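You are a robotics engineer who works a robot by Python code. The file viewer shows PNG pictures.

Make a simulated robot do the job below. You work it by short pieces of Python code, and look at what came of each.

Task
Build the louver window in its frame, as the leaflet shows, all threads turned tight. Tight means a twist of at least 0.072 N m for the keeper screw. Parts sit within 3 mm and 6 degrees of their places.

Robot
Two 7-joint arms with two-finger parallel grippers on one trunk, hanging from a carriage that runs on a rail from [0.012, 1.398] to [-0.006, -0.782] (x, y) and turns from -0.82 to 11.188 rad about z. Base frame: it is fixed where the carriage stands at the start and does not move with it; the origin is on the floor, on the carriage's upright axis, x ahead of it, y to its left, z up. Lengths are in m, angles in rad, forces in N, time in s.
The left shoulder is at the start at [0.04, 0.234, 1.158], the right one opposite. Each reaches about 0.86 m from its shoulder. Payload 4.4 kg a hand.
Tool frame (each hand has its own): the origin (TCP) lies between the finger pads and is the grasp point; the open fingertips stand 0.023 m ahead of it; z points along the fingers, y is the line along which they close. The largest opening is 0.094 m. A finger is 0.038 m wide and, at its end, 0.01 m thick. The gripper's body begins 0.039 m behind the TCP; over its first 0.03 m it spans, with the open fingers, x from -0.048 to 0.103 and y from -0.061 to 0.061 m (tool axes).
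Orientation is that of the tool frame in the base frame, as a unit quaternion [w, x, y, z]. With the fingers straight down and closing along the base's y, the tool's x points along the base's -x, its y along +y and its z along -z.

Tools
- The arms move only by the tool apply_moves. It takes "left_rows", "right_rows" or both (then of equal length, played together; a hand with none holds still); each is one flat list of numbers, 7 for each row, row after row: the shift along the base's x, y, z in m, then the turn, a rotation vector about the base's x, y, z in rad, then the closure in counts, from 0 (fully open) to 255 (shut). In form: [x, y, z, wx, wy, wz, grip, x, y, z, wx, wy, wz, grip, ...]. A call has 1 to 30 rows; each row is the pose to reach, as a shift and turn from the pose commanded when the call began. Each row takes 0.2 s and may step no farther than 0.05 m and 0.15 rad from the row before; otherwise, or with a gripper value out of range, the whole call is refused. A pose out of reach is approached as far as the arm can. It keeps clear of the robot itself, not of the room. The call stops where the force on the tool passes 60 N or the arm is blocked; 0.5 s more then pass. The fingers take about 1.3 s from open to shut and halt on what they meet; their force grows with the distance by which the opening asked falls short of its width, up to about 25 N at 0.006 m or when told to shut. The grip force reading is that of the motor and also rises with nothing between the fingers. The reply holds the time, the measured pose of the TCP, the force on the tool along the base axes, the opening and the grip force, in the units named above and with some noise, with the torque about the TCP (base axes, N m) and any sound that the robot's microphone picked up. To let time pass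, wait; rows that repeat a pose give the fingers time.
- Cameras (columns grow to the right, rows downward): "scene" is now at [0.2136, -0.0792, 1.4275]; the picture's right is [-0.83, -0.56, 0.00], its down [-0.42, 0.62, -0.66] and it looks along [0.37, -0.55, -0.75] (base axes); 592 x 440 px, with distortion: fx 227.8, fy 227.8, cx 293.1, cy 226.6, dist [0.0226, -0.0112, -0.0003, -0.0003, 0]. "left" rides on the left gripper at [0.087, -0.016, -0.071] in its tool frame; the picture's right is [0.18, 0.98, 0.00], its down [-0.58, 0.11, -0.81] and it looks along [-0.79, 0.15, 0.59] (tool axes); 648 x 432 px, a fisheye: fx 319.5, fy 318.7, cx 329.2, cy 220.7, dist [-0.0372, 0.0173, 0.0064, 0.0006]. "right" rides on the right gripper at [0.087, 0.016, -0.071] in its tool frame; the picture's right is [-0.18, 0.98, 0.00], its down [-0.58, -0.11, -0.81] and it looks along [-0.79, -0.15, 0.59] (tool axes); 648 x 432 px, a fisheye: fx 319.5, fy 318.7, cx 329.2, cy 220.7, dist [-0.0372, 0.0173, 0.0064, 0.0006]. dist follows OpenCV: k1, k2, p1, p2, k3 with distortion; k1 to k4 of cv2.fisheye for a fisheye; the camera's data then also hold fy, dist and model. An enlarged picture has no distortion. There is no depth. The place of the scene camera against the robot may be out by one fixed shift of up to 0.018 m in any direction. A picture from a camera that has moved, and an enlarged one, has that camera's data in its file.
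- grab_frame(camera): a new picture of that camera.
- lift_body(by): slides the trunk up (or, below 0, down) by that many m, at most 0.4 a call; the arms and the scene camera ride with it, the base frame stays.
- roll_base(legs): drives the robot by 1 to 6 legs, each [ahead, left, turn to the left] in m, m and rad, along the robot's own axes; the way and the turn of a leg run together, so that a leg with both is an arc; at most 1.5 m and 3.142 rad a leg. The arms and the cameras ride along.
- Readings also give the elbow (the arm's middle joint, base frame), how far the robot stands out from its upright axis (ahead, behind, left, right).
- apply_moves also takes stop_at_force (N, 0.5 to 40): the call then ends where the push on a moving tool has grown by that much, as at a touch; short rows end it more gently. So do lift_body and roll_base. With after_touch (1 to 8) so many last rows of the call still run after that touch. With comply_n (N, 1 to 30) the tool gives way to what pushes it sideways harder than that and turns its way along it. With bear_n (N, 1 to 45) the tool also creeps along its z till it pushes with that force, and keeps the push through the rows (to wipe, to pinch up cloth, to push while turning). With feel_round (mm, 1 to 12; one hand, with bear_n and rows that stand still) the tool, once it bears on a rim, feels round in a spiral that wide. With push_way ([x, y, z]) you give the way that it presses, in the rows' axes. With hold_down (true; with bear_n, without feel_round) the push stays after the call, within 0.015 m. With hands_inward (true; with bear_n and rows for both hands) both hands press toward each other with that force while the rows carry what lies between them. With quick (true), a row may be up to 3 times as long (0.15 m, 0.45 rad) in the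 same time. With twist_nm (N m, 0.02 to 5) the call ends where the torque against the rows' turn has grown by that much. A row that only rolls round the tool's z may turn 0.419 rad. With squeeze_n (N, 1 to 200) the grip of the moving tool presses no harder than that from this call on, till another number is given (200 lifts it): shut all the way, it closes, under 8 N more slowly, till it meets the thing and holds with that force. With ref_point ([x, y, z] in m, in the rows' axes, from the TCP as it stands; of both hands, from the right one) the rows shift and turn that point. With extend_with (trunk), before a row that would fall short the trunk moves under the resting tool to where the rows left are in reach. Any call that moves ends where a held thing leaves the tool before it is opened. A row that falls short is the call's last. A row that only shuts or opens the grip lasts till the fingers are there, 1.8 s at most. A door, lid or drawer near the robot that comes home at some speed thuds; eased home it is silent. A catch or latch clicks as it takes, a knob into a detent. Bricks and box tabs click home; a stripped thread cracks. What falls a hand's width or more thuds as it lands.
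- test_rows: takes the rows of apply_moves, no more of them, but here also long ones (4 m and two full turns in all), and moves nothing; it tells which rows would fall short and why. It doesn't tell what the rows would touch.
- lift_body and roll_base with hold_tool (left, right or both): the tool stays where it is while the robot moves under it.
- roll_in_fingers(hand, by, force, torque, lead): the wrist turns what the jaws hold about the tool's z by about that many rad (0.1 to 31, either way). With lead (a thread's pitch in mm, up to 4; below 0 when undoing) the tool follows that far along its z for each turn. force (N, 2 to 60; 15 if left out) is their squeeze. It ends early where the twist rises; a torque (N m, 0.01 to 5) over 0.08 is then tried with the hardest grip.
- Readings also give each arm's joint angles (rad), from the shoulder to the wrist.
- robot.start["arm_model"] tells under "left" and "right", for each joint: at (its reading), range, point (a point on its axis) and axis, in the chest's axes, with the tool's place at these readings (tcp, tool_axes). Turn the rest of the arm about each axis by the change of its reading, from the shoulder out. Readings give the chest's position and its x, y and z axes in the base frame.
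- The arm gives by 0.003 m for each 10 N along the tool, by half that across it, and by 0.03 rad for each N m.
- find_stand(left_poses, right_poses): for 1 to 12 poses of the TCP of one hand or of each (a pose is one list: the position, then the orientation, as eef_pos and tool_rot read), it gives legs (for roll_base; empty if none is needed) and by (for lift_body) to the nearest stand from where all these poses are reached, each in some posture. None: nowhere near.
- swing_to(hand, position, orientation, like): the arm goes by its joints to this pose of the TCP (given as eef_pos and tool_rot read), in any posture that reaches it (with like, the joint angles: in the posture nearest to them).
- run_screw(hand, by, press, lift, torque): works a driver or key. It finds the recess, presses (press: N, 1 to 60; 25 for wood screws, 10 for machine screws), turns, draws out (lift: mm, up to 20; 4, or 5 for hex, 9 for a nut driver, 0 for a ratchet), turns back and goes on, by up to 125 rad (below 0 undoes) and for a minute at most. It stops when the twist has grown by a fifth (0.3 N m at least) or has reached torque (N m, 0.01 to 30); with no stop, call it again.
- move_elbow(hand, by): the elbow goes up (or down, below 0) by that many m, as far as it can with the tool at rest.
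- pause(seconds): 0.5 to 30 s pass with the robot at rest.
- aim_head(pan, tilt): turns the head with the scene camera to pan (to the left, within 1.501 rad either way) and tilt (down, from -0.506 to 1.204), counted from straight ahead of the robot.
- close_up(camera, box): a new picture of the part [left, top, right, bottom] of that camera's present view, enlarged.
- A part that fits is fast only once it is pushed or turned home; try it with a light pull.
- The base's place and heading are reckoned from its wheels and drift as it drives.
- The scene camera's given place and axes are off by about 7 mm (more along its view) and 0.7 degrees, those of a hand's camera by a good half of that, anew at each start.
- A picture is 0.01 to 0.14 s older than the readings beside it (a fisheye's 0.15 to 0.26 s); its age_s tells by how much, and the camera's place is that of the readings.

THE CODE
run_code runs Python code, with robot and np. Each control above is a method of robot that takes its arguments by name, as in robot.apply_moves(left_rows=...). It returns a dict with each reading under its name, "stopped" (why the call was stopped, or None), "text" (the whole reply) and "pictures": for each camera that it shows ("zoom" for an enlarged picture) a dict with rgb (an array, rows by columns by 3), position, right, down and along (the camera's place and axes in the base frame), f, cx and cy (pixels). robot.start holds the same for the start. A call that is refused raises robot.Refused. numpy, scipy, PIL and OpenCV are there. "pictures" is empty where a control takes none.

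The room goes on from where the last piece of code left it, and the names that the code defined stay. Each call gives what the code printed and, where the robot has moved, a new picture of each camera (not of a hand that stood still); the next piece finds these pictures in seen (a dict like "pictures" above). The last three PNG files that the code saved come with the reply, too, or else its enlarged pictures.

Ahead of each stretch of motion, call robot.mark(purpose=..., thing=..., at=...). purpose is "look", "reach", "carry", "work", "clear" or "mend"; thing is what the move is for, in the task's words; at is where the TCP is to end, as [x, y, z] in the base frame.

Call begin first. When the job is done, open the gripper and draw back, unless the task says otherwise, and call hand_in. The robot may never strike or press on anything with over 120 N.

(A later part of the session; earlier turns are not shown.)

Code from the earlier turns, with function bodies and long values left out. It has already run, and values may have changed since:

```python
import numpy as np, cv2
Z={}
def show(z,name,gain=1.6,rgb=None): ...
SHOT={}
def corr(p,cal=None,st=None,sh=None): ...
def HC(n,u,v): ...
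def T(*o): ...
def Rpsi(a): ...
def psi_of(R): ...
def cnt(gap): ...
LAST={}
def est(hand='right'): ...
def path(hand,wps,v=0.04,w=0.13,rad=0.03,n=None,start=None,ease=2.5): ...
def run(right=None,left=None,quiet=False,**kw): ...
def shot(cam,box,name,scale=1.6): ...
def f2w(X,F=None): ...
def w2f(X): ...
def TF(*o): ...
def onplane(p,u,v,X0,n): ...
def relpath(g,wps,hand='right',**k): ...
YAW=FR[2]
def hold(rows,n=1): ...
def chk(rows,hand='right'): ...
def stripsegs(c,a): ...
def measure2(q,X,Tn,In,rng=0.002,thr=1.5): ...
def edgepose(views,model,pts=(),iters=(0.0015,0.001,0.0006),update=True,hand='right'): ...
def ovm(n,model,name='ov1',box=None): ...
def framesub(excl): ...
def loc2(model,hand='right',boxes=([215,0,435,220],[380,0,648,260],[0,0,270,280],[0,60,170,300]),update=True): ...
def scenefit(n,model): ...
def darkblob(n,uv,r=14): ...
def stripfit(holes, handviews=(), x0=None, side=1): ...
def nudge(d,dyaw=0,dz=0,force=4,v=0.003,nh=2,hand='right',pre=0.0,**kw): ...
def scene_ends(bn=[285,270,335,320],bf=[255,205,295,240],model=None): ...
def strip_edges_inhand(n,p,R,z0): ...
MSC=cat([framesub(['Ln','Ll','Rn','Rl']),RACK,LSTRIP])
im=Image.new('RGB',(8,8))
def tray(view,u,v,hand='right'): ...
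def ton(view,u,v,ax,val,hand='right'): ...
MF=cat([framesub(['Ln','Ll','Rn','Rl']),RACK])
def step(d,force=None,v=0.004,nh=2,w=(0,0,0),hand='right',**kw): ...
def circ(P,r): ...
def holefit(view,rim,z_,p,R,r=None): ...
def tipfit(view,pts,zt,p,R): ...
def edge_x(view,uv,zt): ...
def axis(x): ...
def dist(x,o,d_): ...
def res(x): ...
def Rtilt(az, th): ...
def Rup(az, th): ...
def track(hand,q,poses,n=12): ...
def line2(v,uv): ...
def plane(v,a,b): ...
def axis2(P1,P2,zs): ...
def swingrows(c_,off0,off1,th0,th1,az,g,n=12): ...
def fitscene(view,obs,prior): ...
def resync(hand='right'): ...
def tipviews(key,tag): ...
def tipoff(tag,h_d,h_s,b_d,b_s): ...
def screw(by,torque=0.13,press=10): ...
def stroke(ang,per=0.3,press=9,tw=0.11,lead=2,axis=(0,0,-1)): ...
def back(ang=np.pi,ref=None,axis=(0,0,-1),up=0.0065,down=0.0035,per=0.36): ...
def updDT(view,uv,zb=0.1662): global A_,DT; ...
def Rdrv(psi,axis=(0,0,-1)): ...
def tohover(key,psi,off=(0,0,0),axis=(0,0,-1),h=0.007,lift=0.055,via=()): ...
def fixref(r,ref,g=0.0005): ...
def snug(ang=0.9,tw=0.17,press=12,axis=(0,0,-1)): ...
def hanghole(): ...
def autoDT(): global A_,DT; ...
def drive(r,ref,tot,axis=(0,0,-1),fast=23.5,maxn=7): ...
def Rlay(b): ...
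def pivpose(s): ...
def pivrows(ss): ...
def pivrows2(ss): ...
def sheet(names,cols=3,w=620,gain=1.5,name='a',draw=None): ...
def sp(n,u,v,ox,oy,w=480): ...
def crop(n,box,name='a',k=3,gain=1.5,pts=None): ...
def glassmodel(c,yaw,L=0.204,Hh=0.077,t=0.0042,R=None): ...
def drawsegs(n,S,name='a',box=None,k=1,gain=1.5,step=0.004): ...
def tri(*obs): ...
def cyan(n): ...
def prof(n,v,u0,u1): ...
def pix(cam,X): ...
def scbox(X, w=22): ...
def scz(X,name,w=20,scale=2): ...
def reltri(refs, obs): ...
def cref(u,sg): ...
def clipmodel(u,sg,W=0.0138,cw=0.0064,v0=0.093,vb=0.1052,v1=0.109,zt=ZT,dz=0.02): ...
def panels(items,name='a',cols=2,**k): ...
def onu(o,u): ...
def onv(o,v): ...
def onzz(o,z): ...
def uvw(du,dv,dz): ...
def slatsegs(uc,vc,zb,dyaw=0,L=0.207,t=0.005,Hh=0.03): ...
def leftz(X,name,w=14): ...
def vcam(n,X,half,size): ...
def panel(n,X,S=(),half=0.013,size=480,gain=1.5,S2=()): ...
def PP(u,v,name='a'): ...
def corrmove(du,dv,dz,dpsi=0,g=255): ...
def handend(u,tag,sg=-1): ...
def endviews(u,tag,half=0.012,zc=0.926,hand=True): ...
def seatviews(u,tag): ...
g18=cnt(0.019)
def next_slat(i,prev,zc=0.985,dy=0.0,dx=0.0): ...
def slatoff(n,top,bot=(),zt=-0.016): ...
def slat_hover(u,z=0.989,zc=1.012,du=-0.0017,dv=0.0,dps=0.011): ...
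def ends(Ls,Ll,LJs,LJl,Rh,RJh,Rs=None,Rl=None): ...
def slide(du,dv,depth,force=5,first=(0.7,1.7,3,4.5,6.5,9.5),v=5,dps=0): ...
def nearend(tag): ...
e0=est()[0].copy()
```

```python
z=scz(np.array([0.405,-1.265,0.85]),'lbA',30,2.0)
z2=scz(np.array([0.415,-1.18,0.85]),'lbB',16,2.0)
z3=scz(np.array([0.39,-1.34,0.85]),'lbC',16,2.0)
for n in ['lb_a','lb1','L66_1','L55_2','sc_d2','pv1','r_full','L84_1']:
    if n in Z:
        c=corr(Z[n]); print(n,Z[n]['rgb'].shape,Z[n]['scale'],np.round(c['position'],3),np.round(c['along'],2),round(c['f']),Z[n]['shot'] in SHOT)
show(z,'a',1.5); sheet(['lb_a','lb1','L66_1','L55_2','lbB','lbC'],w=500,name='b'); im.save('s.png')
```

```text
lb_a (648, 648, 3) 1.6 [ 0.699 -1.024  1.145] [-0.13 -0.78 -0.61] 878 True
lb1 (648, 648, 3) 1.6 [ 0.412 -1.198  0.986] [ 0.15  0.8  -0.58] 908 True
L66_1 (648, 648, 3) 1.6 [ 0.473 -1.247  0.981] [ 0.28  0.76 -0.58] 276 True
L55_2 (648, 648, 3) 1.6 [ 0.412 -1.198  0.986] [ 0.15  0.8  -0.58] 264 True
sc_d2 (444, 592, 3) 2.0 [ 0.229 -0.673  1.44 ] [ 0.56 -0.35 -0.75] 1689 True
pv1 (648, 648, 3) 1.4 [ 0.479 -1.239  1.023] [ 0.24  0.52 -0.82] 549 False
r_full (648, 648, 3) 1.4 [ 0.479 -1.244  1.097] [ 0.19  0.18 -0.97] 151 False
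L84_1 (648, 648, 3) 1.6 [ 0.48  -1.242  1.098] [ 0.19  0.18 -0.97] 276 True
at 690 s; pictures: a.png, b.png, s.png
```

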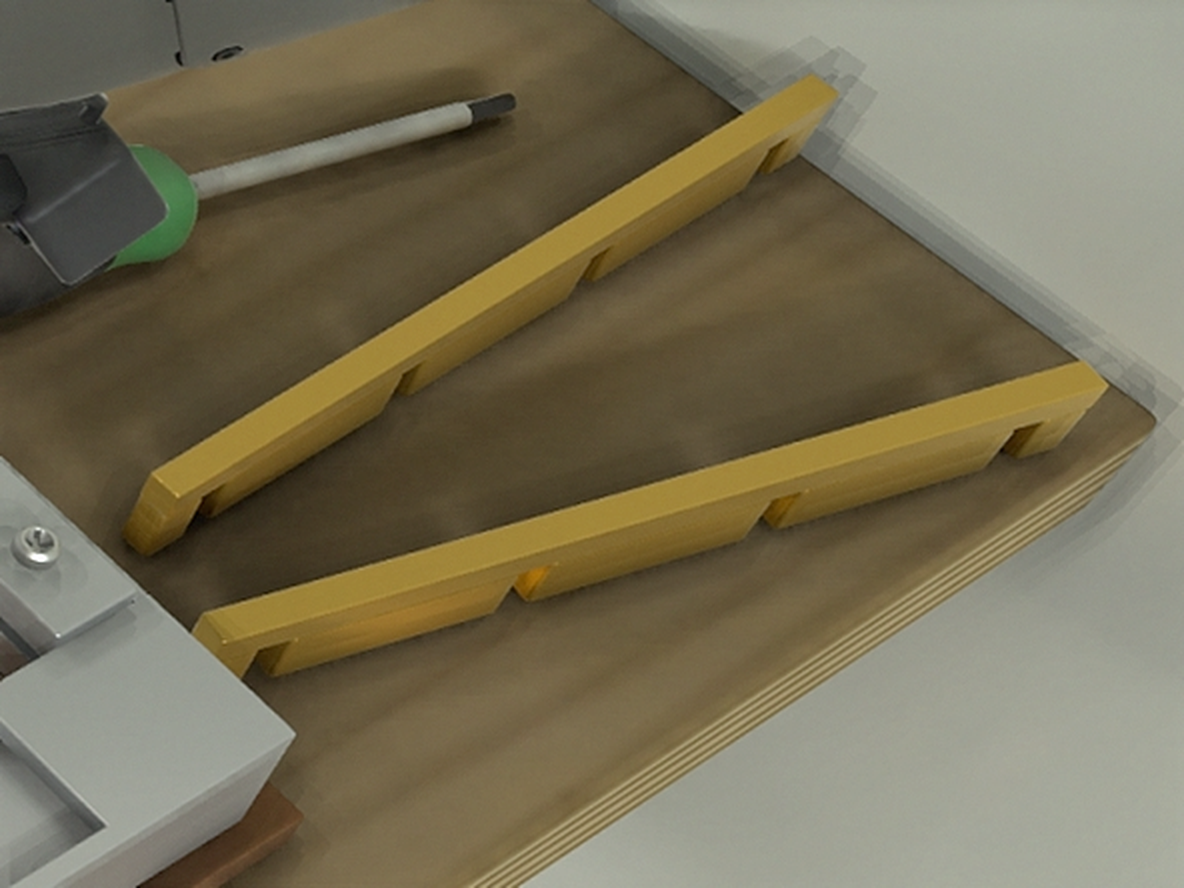

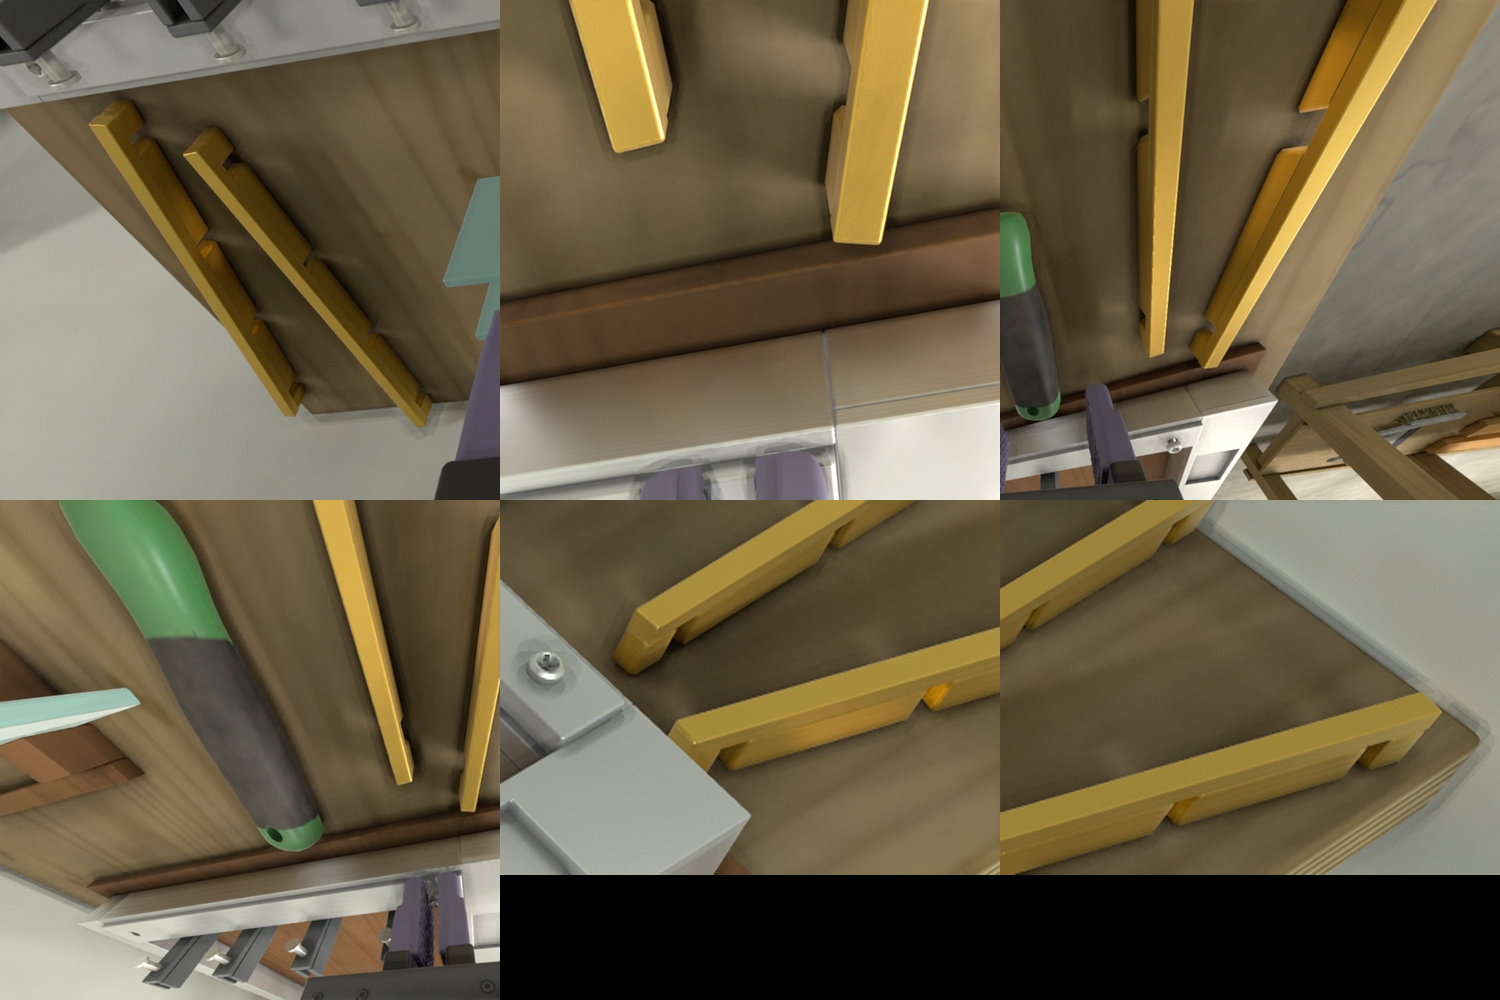

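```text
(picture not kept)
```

```python
def S5(n,u,v,ox=0,oy=0,w=500): k=648/w*Z[n]['scale']; return (n,(u-ox+.5)*k-.5,(v-oy+.5)*k-.5)
An=T(('lbA',168,486),S5('lb_a',190,150),S5('lb1',641,146,500)); Af=T(('lbA',824,84),S5('lb_a',414,423))
Bn=T(('lbA',217,627),S5('lb_a',98,122),S5('lb1',857,242,500)); Bf=T(('lbA',1096,374),S5('lb_a',287,413))
print(An,Af,Bn,Bf,sep='\n')
zt=0.859
for nm,uv in dict(An=(168,486),Af=(824,84),Bn=(217,627),Bf=(1096,374)).items(): print(nm,onplane(*HC('lbA',*uv),np.array([0,0,zt]),np.array([0,0,1.])))
print('widths',[onplane(*HC(*S5('lb1',u,v,500)),np.array([0,0,zt]),np.array([0,0,1.])) for u,v in [(614,152),(665,141),(833,241),(882,244)]])
# notches of bar B on its -x face
bn,bf=Bn[0],Bf[0]; t=(bf-bn); t[2]=0; Lb=np.linalg.norm(t); t/=Lb; nn=np.array([t[1],-t[0],0]); print(Lb,t,nn)
for uv in [(258,652),(292,644),(244,680),(271,675),(516,578),(551,566),(497,610),(527,601),(772,502),(803,493),(750,536),(779,527),(1016,431),(1044,422),(988,466),(1019,458),(229,642),(1108,385)]:
    X=onplane(*HC('lbA',*uv),bn+nn*0.0035,nn); print(uv,round((X-bn)@t*1000,1),round(X[2]*1000,1))
```

```text
(array([ 0.434 , -1.1629,  0.8606]), array([1.38, 1.03, 0.58]))
(array([ 0.4334, -1.3815,  0.8631]), array([1.58, 1.58]))
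(array([ 0.4032, -1.1435,  0.8608]), array([1.33, 1.02, 0.49]))
(array([ 0.3475, -1.3588,  0.8608]), array([1.34, 1.34]))
An [ 0.4339 -1.1656  0.859 ]
Af [ 0.4353 -1.3892  0.859 ]
Bn [ 0.4031 -1.1464  0.859 ]
Bf [ 0.3481 -1.363   0.859 ]
widths [array([ 0.4391, -1.1621,  0.859 ]), array([ 0.431, -1.162,  0.859]), array([ 0.4073, -1.1432,  0.859 ]), array([ 0.3992, -1.1412,  0.859 ])]
0.2223525960621581 [-0.2501 -0.9682  0.    ] [-0.9682  0.2501  0.    ]
(258, 652) 12.8 851.5
(292, 644) 21.3 850.7
(244, 680) 13.7 840.7
(271, 675) 20.8 839.4
(516, 578) 75.9 851.6
(551, 566) 84.2 852.5
(497, 610) 76.9 839.4
(527, 601) 84.4 839.6
(772, 502) 140.1 852.9
(803, 493) 148.1 852.9
(750, 536) 141.5 840.0
(779, 527) 148.9 840.3
(1016, 431) 203.8 853.5
(1044, 422) 211.0 853.9
(988, 466) 204.2 840.7
(1019, 458) 212.9 840.2
(229, 642) 2.7 859.5
(1108, 385) 222.5 862.6
at 690 s; pictures: none, as the robot has not moved
```

```python
BA_=np.array([0.4345,-1.2755,0.860]); PA=-np.pi/2+0.003
BB_=np.array([0.3755,-1.2525,0.860]); PB=-1.8235
g24=cnt(0.026)
e,Re=est('right')
robot.mark(purpose='clear',thing='glass slat 4',at=[float(e[0]),float(e[1]),0.965])
r=run(right=relpath(g18,[(np.r_[e[:2],0.965],None,g18)],v=0.03,ease=1.5))
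e,Re=est('right')
wps=[(np.array([0.458,-1.02,0.985]),Rpsi(1.25),g24),(np.array([0.447,-1.16,0.985]),Rpsi(-0.1),g24),(np.array([0.436,-1.262,0.945]),Rpsi(PA+0.25),g24),(np.r_[BA_[:2],0.900],Rpsi(PA),g24)]
rows=hold(path('right',wps,v=0.035,w=0.145,rad=0.02,ease=2.5),2); print(np.round(np.c_[rows[:,:3]+e,rows[:,5]+1.56],3)); chk(rows)
```

```text
right est [ 0.461  -0.9871  0.965 ] psi 1.5605 | rep-est [-2.4191 -0.639  -0.4221] [ 2.7771 -2.1664  3.8274] 
   F [0.6, 0.2, 0.2] T [0.01, -0.01, 0.0] gap 0.0185 0.1 q [0.668, 1.801, -0.976, 2.281, 1.515, -1.229, -0.578]
[[ 0.461 -0.99   0.967  1.532]
 [ 0.46  -0.999  0.972  1.448]
 [ 0.459 -1.013  0.98   1.315]
 [ 0.457 -1.028  0.984  1.176]
 [ 0.456 -1.042  0.985  1.037]
 [ 0.455 -1.056  0.985  0.898]
 [ 0.454 -1.071  0.985  0.759]
 [ 0.453 -1.085  0.985  0.62 ]
 [ 0.452 -1.1    0.985  0.481]
 [ 0.451 -1.114  0.985  0.342]
 [ 0.449 -1.129  0.985  0.203]
 [ 0.448 -1.143  0.985  0.064]
 [ 0.447 -1.157  0.984 -0.075]
 [ 0.446 -1.169  0.981 -0.214]
 [ 0.445 -1.181  0.977 -0.353]
 [ 0.443 -1.193  0.972 -0.492]
 [ 0.442 -1.204  0.968 -0.631]
 [ 0.441 -1.216  0.963 -0.77 ]
 [ 0.44  -1.228  0.958 -0.909]
 [ 0.438 -1.239  0.954 -1.048]
 [ 0.437 -1.251  0.949 -1.187]
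 [ 0.436 -1.261  0.939 -1.326]
 [ 0.435 -1.27   0.92  -1.458]
 [ 0.435 -1.274  0.905 -1.541]
 [ 0.434 -1.276  0.9   -1.568]
 [ 0.434 -1.276  0.9   -1.568]
 [ 0.434 -1.276  0.9   -1.568]]
27 every row is in reach
at 692 s; pictures: scene, right
```

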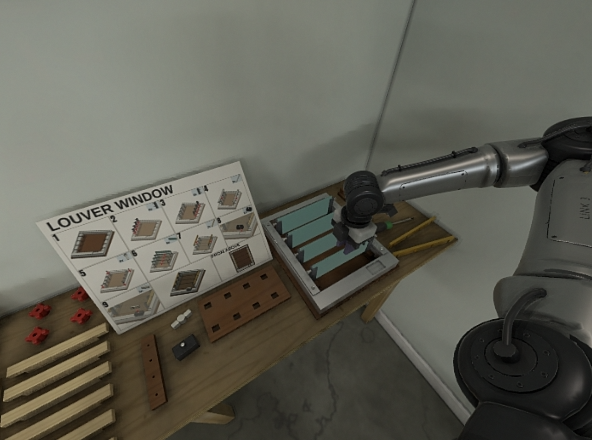

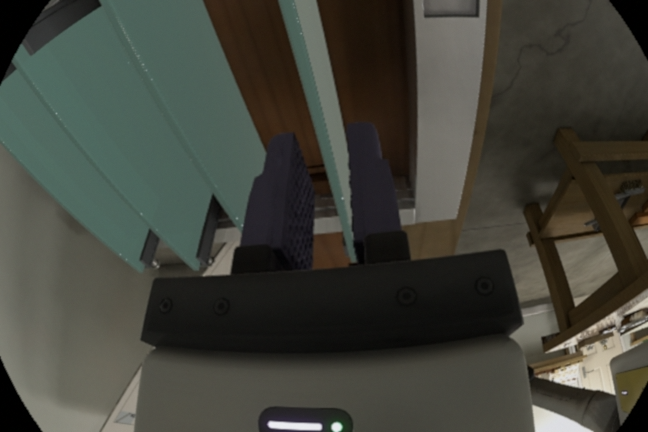

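```python
robot.mark(purpose='reach',thing='link bar',at=[0.4345,-1.2755,0.868])
wps=[(np.array([0.458,-1.02,0.985]),Rpsi(1.25),g24),(np.array([0.447,-1.16,0.985]),Rpsi(-0.1),g24),(np.array([0.436,-1.265,0.945]),Rpsi(PA+0.2),g24),(np.r_[BA_[:2],0.905],Rpsi(PA),g24),(np.r_[BA_[:2],0.873],Rpsi(PA),g24)]
rows=hold(path('right',wps,v=0.025,w=0.145,rad=0.015,ease=2.5),2); print(np.round(np.c_[rows[:,:3]+e,rows[:,5]+1.56],3)[-9:]); chk(rows)
r=run(right=rows)
z=shot('right',[110,0,550,300],'ba1',1.5); z2=shot('right',[0,60,170,300],'ba1b',1.5); z2['shot']=z['shot']; im.save('s.png'); show(z,'a',1.5); show(z2,'b',1.5)
```

```text
[[ 0.438 -1.243  0.953 -1.106]
 [ 0.437 -1.255  0.948 -1.248]
 [ 0.436 -1.266  0.938 -1.391]
 [ 0.435 -1.273  0.915 -1.515]
 [ 0.435 -1.275  0.892 -1.568]
 [ 0.434 -1.276  0.878 -1.568]
 [ 0.434 -1.276  0.873 -1.568]
 [ 0.434 -1.276  0.873 -1.568]
 [ 0.434 -1.276  0.873 -1.568]]
28 every row is in reach
right est [ 0.4345 -1.2755  0.873 ] psi -1.5678 | rep-est [ 1.4011  0.7344 -0.2741] [1.3596 2.855  7.3837] 
   F [0.1, 0.7, 0.8] T [-0.04, 0.0, 0.0] gap 0.0261 0.1 q [0.592, 1.974, -1.534, 1.656, 1.993, -0.7, 1.485]
at 698 s; pictures: scene, right, s.png, a.png, b.png
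```

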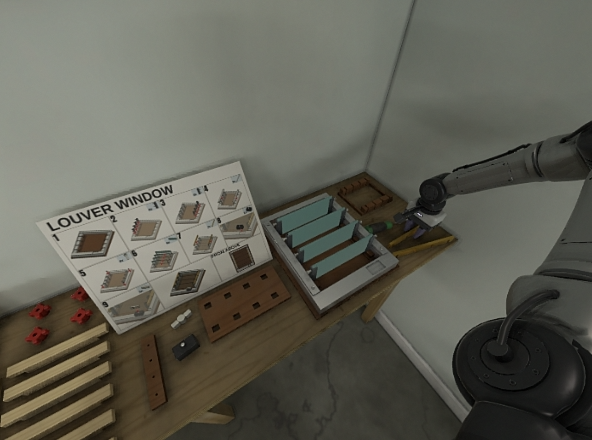

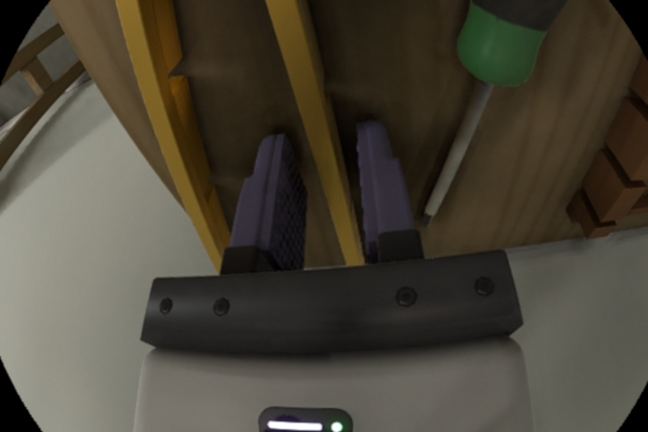

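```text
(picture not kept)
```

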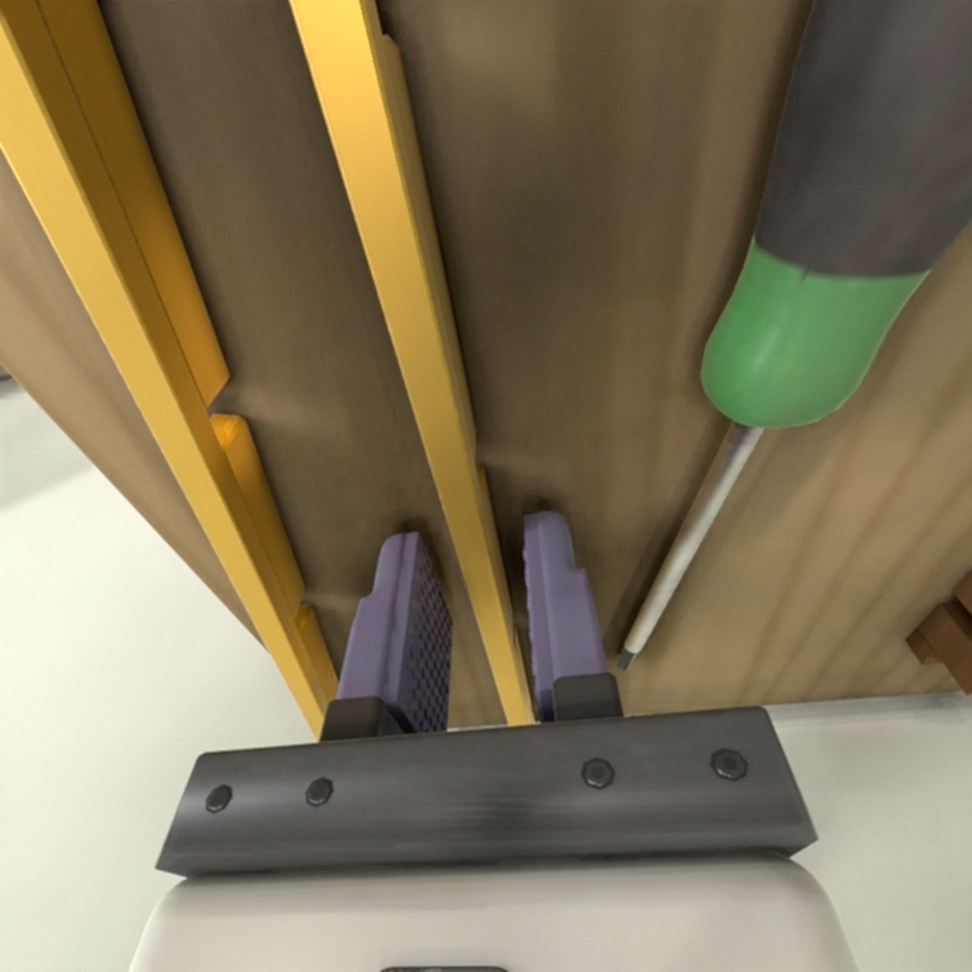

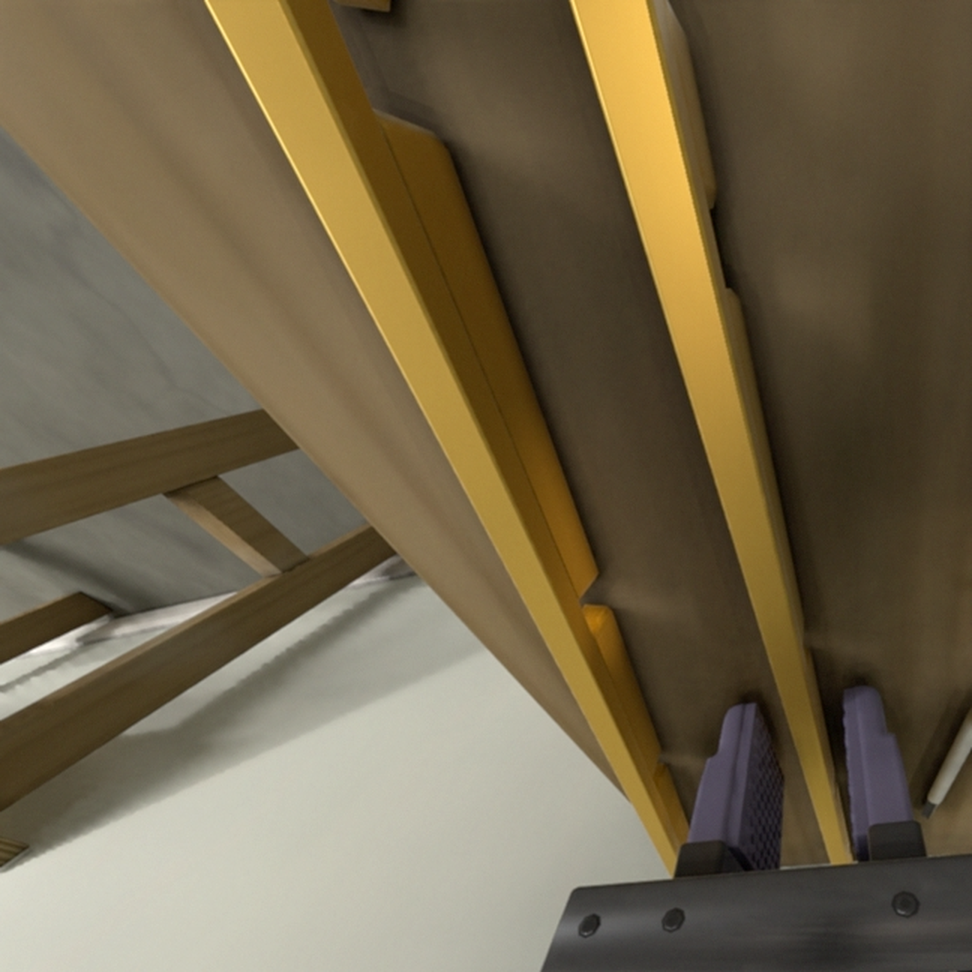

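```python
zt=0.013
for u,v in [(290,0),(375,0),(412,400),(459,400),(508,722),(528,722)]: print(np.round(ton('ba1',u,v,2,zt)*1000,1))
print('notch1',np.round(ton('ba1b',716,207,2,0.033)*1000,1),np.round(ton('ba1b',738,294,2,0.033)*1000,1))
print('notch2',np.round(ton('ba1',476,445,2,0.033)*1000,1),np.round(ton('ba1',483,467,2,0.033)*1000,1))
print('B',[np.round(ton('ba1b',u,v,2,zt)*1000,1) for u,v in [(204,0),(288,0),(668,870)]])
print('B notch bottom',[np.round(ton('ba1b',u,v,2,0.034)*1000,1) for u,v in [(390,10),(445,145),(598,575),(610,610)]])
z=scz(np.array([0.4345,-1.2755,0.855]),'bas',16,1.5); im.save('s.png'); im.save('s2.png'); show(z,'a',1.5)
```

```text
[95.4 -2.9 13. ]
[93.7  6.  13. ]
[54.1 -2.8 13. ]
[52.5  5.5 13. ]
[-71.   -3.5  13. ]
[-72.5   4.4  13. ]
notch1 [98.8  4.5 33. ] [90.9  5.2 33. ]
notch2 [32.9  4.4 33. ] [27.  5. 33.]
B [array([116.5, -37.7,  13. ]), array([115. , -29.7,  13. ]), array([-64.7, -84.5,  13. ])]
B notch bottom [array([118.4, -29.7,  34. ]), array([110.3, -30.9,  34. ]), array([ 56.8, -45. ,  34. ]), array([ 48.2, -47.5,  34. ])]
at 698 s; pictures: s.png, s2.png, a.png
```

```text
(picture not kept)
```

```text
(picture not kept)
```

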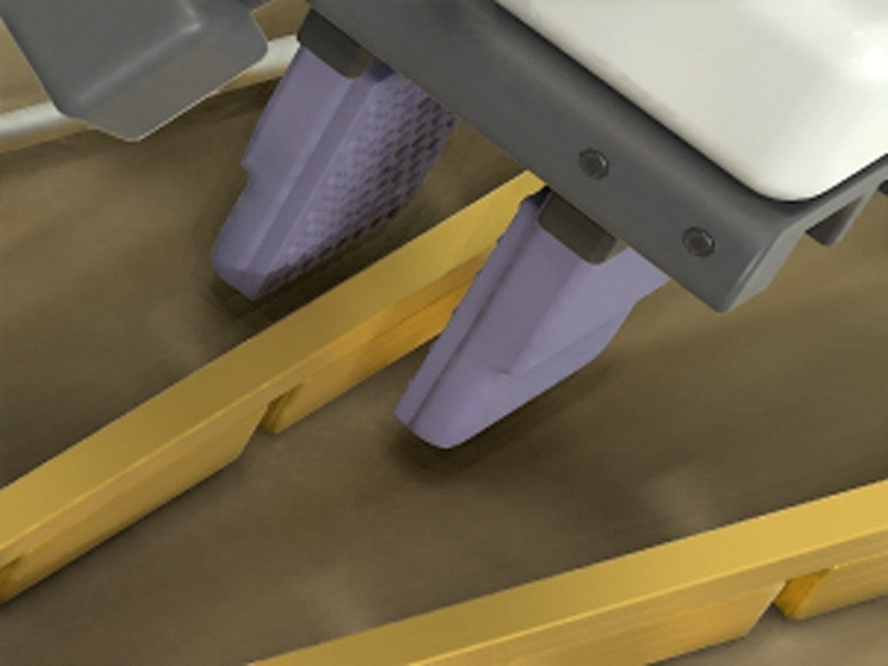

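```python
d=[0.0007,-0.0008,-0.0042,0,0,-0.005]
rows=np.array([np.r_[np.array(d)*0.6,g24+5],np.r_[d,g24+20],np.r_[d,255]])
r=run(right=hold(rows,1))
z=shot('right',[110,0,550,300],'ba2',1.5); z2=shot('right',[0,0,270,280],'ba2b',1.5); z2['shot']=z['shot']; im.save('s.png'); show(z,'a',1.5); show(z2,'b',1.5)
```

```text
right est [ 0.4352 -1.2763  0.8688] psi -1.5728 | rep-est [0.8902 0.869  0.0409] [2.7347 4.8506 3.5556] 
   F [-0.6, 0.1, 0.7] T [0.12, 0.0, 0.0] gap 0.0076 24.9 q [0.592, 1.963, -1.541, 1.644, 1.997, -0.695, 1.489]
at 699 s; pictures: scene, right, s.png, a.png, b.png
```

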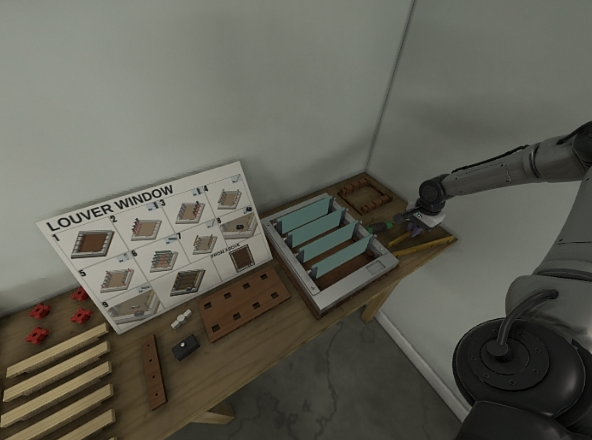

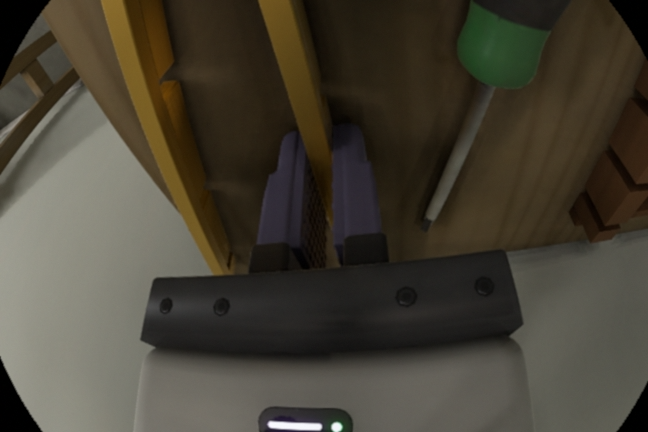

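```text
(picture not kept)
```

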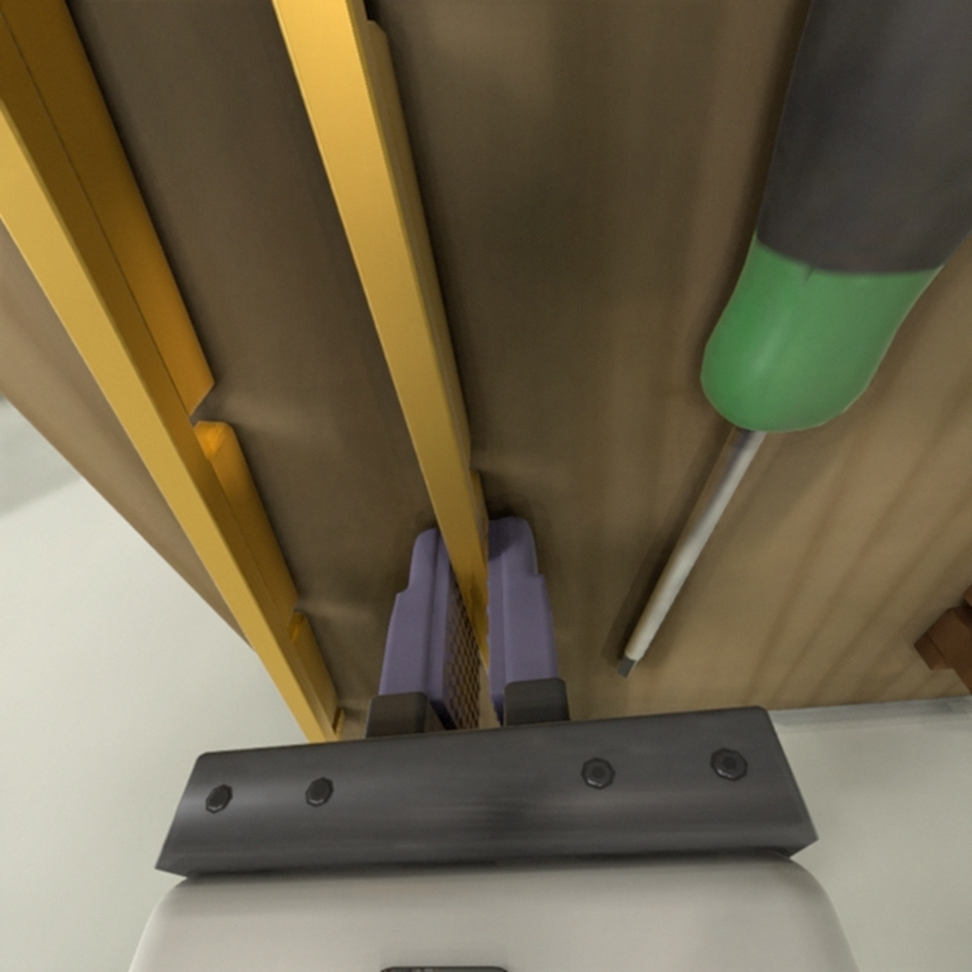

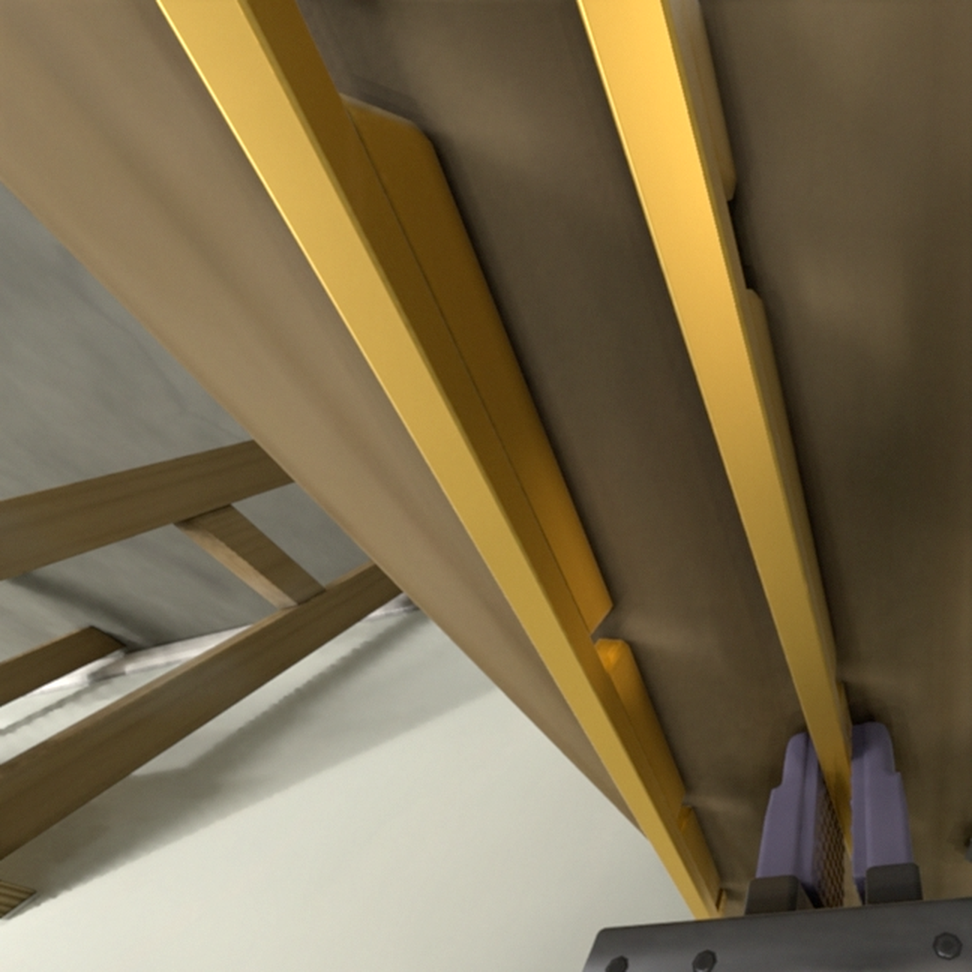

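```python
print('in hand',[np.round(ton('ba2',u,v,2,0.008)*1000,1) for u,v in [(273,0),(362,0),(403,400),(454,400)]])
print('notch1',np.round(ton('ba2b',735,197,2,0.028)*1000,1),np.round(ton('ba2b',761,296,2,0.028)*1000,1),'notch2',np.round(ton('ba2',470,450,2,0.028)*1000,1),np.round(ton('ba2',480,473,2,0.028)*1000,1))
US=[-0.096,-0.032,0.032,0.096]
def pinmodel(u,sg,vb=0.109,vh=0.1185,vo=0.1205,zp=0.912,r=0.003,rh=0.005):
    S=[]
    for v,rr in ((vb,r),(vh,rh),(vo,rh)):
        a=np.linspace(0,2*np.pi,17); P=[f2w([u+rr*np.cos(t),sg*v,zp+rr*np.sin(t)]) for t in a]; S+=list(zip(P[:-1],P[1:]))
    return S
shot('scene',[230,170,410,330],'sc_b',1.0); scenefit('sc_b',MSC); it=[]
for i,u in enumerate(US):
    X=f2w([u,0.113,0.914]); scz(X,'pL%d'%i,14,1.0); it.append(('pL%d'%i,X,pinmodel(u,1)))
for i,u in enumerate(US):
    X=f2w([u,0.113,0.914]); leftz(X,'pl%d'%i); it.append(('pl%d'%i,X,pinmodel(u,1)))
im.save('s.png'); im.save('s2.png'); panels(it,'a',half=0.015,cols=4,size=380,gain=1.5)
```

```text
in hand [array([95.4, -3.4,  8. ]), array([93.7,  5.4,  8. ]), array([56.5, -3.1,  8. ]), array([54.8,  5.3,  8. ])]
notch1 [100.    3.9  28. ] [92.2  4.5 28. ] notch2 [34.7  3.4 28. ] [28.6  4.6 28. ]
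scene n 704 med px 0.10356518720816765 [-1.2215 -2.0125  0.5183 -3.5894  2.3175 -0.7303]
at 699 s; pictures: s.png, s2.png, a.png
```

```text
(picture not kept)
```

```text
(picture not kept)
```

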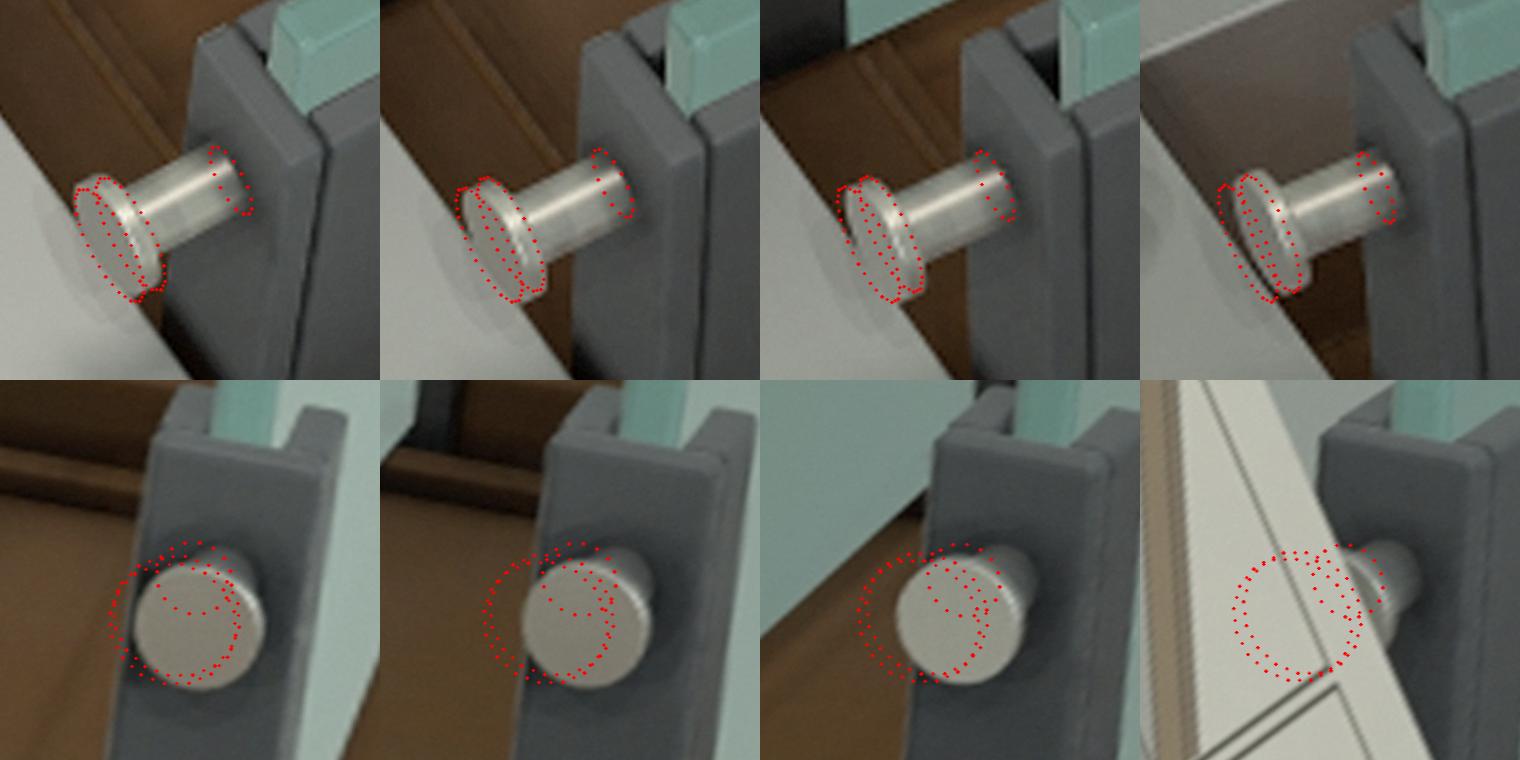

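```python
def bar_hover(sg,v,z=0.955,zc=0.988,dps=0.0,du=0.0):
    e,Re=est('right'); t=f2w([du,v,z]); ps=YAW+dps
    up=np.r_[e[0],e[1]+0.006,zc-0.012]; mid=t+(up-t)*0.10; mid[2]=zc-0.005
    wps=[(e+[0,0.001,0.025],None,255),(up,None,255),(mid,Rpsi(ps-0.02),255),(t+[0,0,0.012],Rpsi(ps),255),(t,Rpsi(ps),255)]
    return hold(path('right',wps,v=0.033,w=0.13,rad=0.015,ease=3),2),t
rows,t=bar_hover(1,0.1135,dps=-0.003); e,_=est('right')
print(np.round(np.c_[rows[:,:3]+e,rows[:,5]],4)); chk(rows)
robot.mark(purpose='carry',thing='link bar',at=list(map(float,f2w([0,0.1133,0.931]))))
r=run(right=rows)
def barviews(sg,tag,zc=0.918,half=0.016,idx=(0,3),hb=None):
    shot('scene',[230,170,410,330],'sc_b',1.0); scenefit('sc_b',MSC); it=[]
    p,R=loc2(MF,update=False); print('tool',w2f(p)*1000,psi_of(R)-YAW,R[:2,2]); nm=LAST['names']
    for i in idx:
        X=f2w([US[i],sg*0.113,zc]); scz(X,tag+'s%d'%i,14,1.0); it.append((tag+'s%d'%i,X,()))
    it.append((nm[3],f2w([US[0],sg*0.113,zc]),()))
    for i in (0,2):
        X=f2w([US[i],sg*0.113,zc]); leftz(X,tag+'l%d'%i); it.append((tag+'l%d'%i,X,()))
    it.append((nm[0],f2w([US[1],sg*0.113,zc]),()))
    im.save('s.png'); im.save('s2.png'); panels(it,'a',half=half,cols=3,size=440,gain=1.6)
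barviews(1,'b1',zc=0.92,half=0.02)
```

```text
[[ 0.4352 -1.2761  0.8742  0.    ]
 [ 0.4352 -1.2754  0.8904  0.    ]
 [ 0.4352 -1.2739  0.9172  0.    ]
 [ 0.4352 -1.2719  0.9492  0.    ]
 [ 0.4383 -1.2603  0.9758  0.043 ]
 [ 0.4475 -1.2309  0.9768  0.1693]
 [ 0.4566 -1.2016  0.9773  0.2957]
 [ 0.4658 -1.1722  0.9779  0.4221]
 [ 0.4749 -1.1428  0.9785  0.5485]
 [ 0.4841 -1.1134  0.9791  0.6749]
 [ 0.4932 -1.0841  0.9797  0.8012]
 [ 0.5024 -1.0547  0.9802  0.9276]
 [ 0.5115 -1.0253  0.9808  1.054 ]
 [ 0.5207 -0.9959  0.9814  1.1804]
 [ 0.5298 -0.9665  0.982   1.3068]
 [ 0.539  -0.9372  0.9825  1.4332]
 [ 0.5483 -0.9072  0.9801  1.5354]
 [ 0.5557 -0.8834  0.9709  1.5515]
 [ 0.5588 -0.8735  0.9602  1.5565]
 [ 0.5588 -0.8735  0.955   1.5565]
 [ 0.5588 -0.8735  0.955   1.5565]
 [ 0.5588 -0.8735  0.955   1.5565]]
22 every row is in reach
right est [ 0.5588 -0.8735  0.955 ] psi -0.0163 | rep-est [ 1.7717 -0.8509 -0.0825] [0.3655 0.8778 0.9094] 
   F [-0.1, -0.7, -1.5] T [-0.02, -0.01, 0.01] gap 0.0076 24.6 q [0.637, 1.187, -0.614, 1.991, 1.312, -1.747, 1.073]
scene n 561 med px 0.1549406257274252 [-0.7439 -1.5365  0.4508 -2.6857  1.5831 -0.6002]
L95 n [39, 150, 93, 90] med 0.25951903020647293 true [ 0.5597 -0.8752  0.9548] psi -0.0158 [-0.0017  0.0045] -est [ 0.8776 -1.7223 -0.2352] -rep [-0.9 -0.9 -0.2]
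tool [  0.9004 111.7895 954.7648] -0.0024885087589331598 [-0.0017  0.0045]
at 704 s; pictures: scene, right, s.png, s2.png, a.png
```

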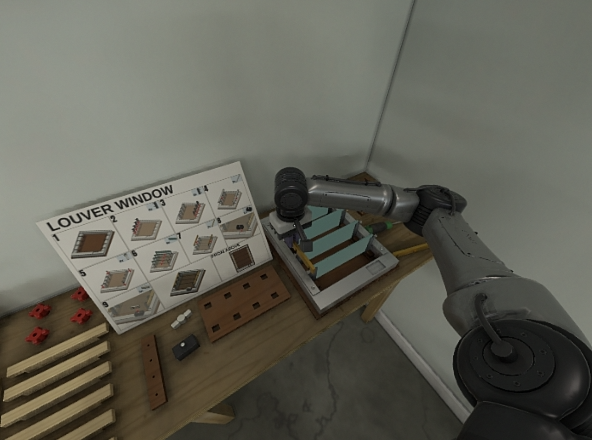

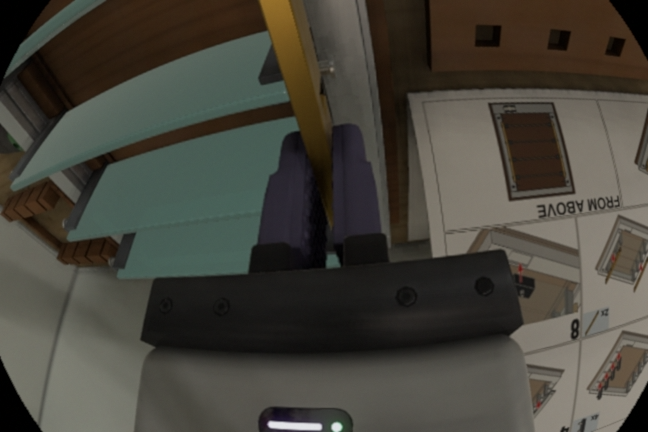

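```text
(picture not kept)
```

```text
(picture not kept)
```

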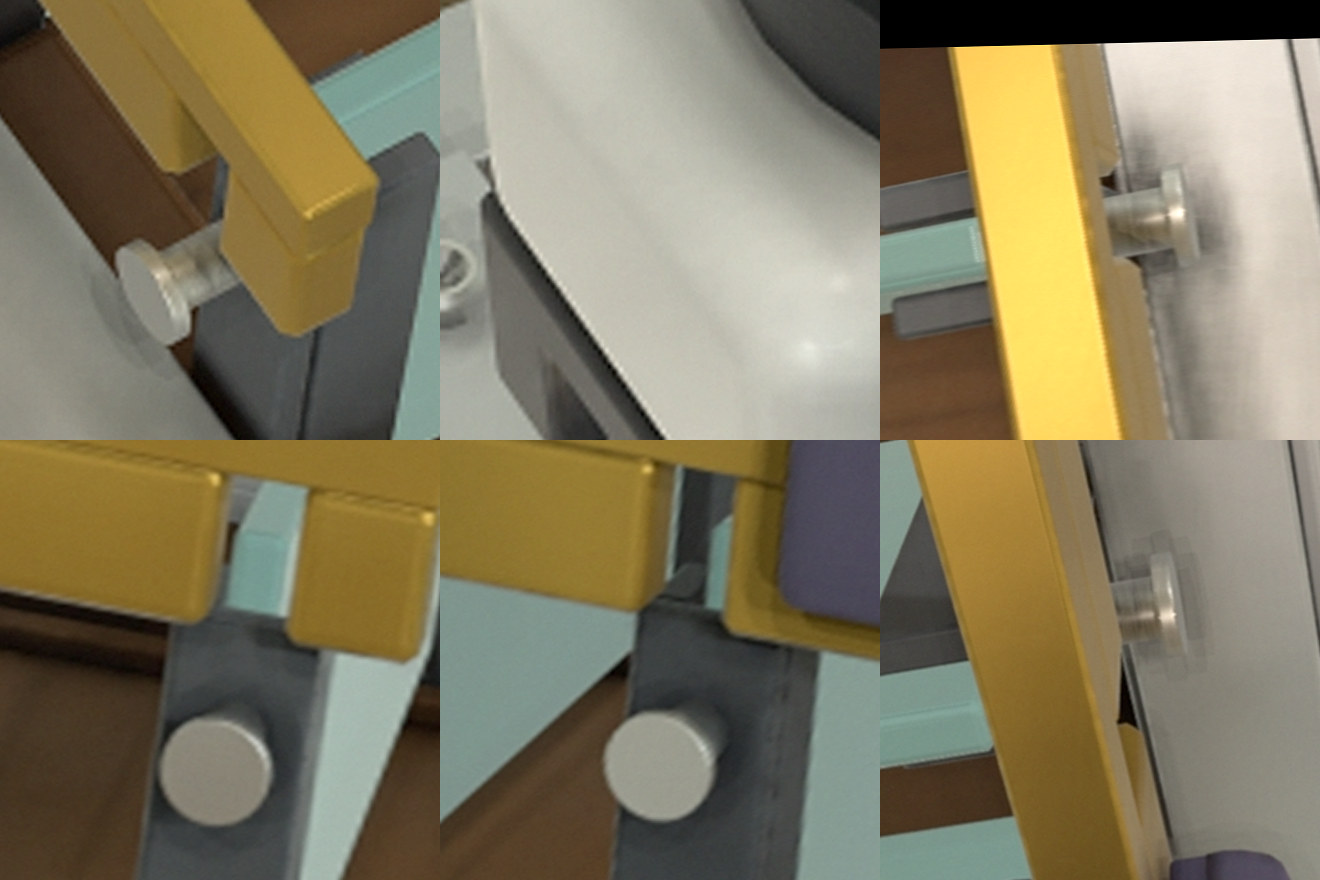

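```python
print('bar bottom outer edge',onzz(PP(1102,60),0.9265),onzz(PP(1117,165),0.9265),onzz(PP(1143,285),0.9265),onzz(PP(1165,425),0.9265))
print('bar top edges',onzz(PP(985,250),0.9465),onzz(PP(1088,235),0.9465))
print('head inner',onzz(PP(1158,175),0.9125),onzz(PP(1172,263),0.9125),'outer',onzz(PP(1186,170),0.9125),onzz(PP(1200,258),0.9125))
print('pin2 head inner',onzz(PP(1150,560),0.9125),onzz(PP(1167,655),0.9125),'bar bottom',onzz(PP(1120,660),0.9265),onzz(PP(1145,800),0.9265))
print('near leg corner',TF(PP(296,334),PP(405,660)))
print('head1 centre',TF(PP(143,297),PP(216,768)))
```

```text
bar bottom outer edge [-109.0428  116.6453  926.5   ] [-99.9109 116.2595 926.5   ] [-89.4547 116.5675 926.5   ] [-77.5575 116.2276 926.5   ]
bar top edges [-93.7282 108.583  946.5   ] [-93.3958 115.8927 946.5   ]
head inner [-99.7022 118.2682 912.5   ] [-91.0989 118.0247 912.5   ] outer [-99.6487 121.0155 912.5   ] [-91.0755 120.7603 912.5   ]
pin2 head inner [-37.5387 118.7051 912.5   ] [-27.3133 118.389  912.5   ] bar bottom [-35.1276 115.6327 926.5   ] [-20.5406 114.9356 926.5   ]
near leg corner (array([-112.1823,  115.4416,  924.2741]), array([0.75, 0.75]))
head1 centre (array([-97.0232, 121.0739, 912.9841]), array([0.95, 0.95]))
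at 704 s; pictures: none, as the robot has not moved
```

```python
rows=np.array([np.r_[uvw(0,1.2,z),0,0,0,255] for z in (0,-0.5,-2,-4,-5.5)])
r=run(right=hold(rows,2),stop_at_force=4)
barviews(1,'b2',zc=0.917,half=0.016)
```

```text
right est [ 0.5588 -0.8723  0.9495] psi -0.0163 | rep-est [0.458  0.3514 1.6955] [-0.2588  1.2571  2.6003] 
   F [0.0, -0.8, -0.8] T [0.0, 0.0, -0.01] gap 0.0076 25.2 q [0.634, 1.18, -0.62, 1.99, 1.304, -1.744, 1.077]
scene n 543 med px 0.1467800956929623 [-0.6199 -1.3826  0.3129 -2.5448  1.3416 -0.4566]
L96 n [39, 168, 83, 85] med 0.29382378964294475 true [ 0.559  -0.8727  0.95  ] psi -0.0163 [-0.0016  0.0047] -est [ 0.1758 -0.4112  0.5   ] -rep [-0.3 -0.8 -1.2]
tool [  0.1812 114.2912 950.    ] -0.0030422606344914713 [-0.0016  0.0047]
at 705 s; pictures: scene, right, s.png, s2.png, a.png
```

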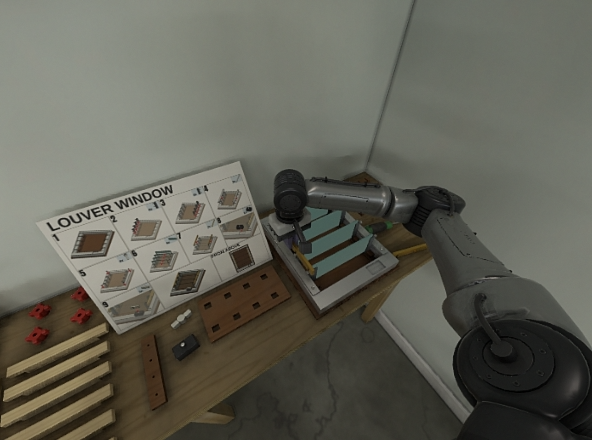

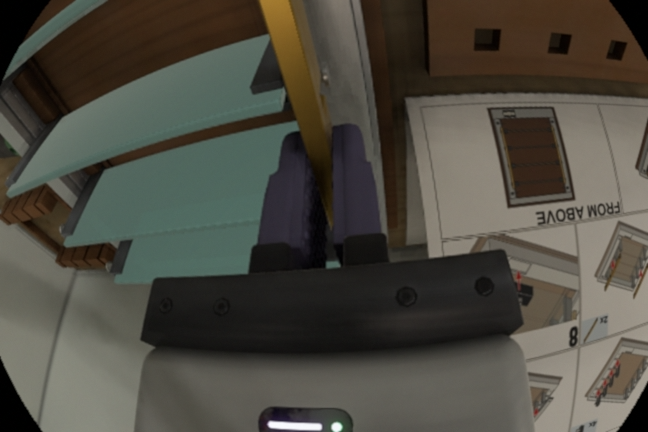

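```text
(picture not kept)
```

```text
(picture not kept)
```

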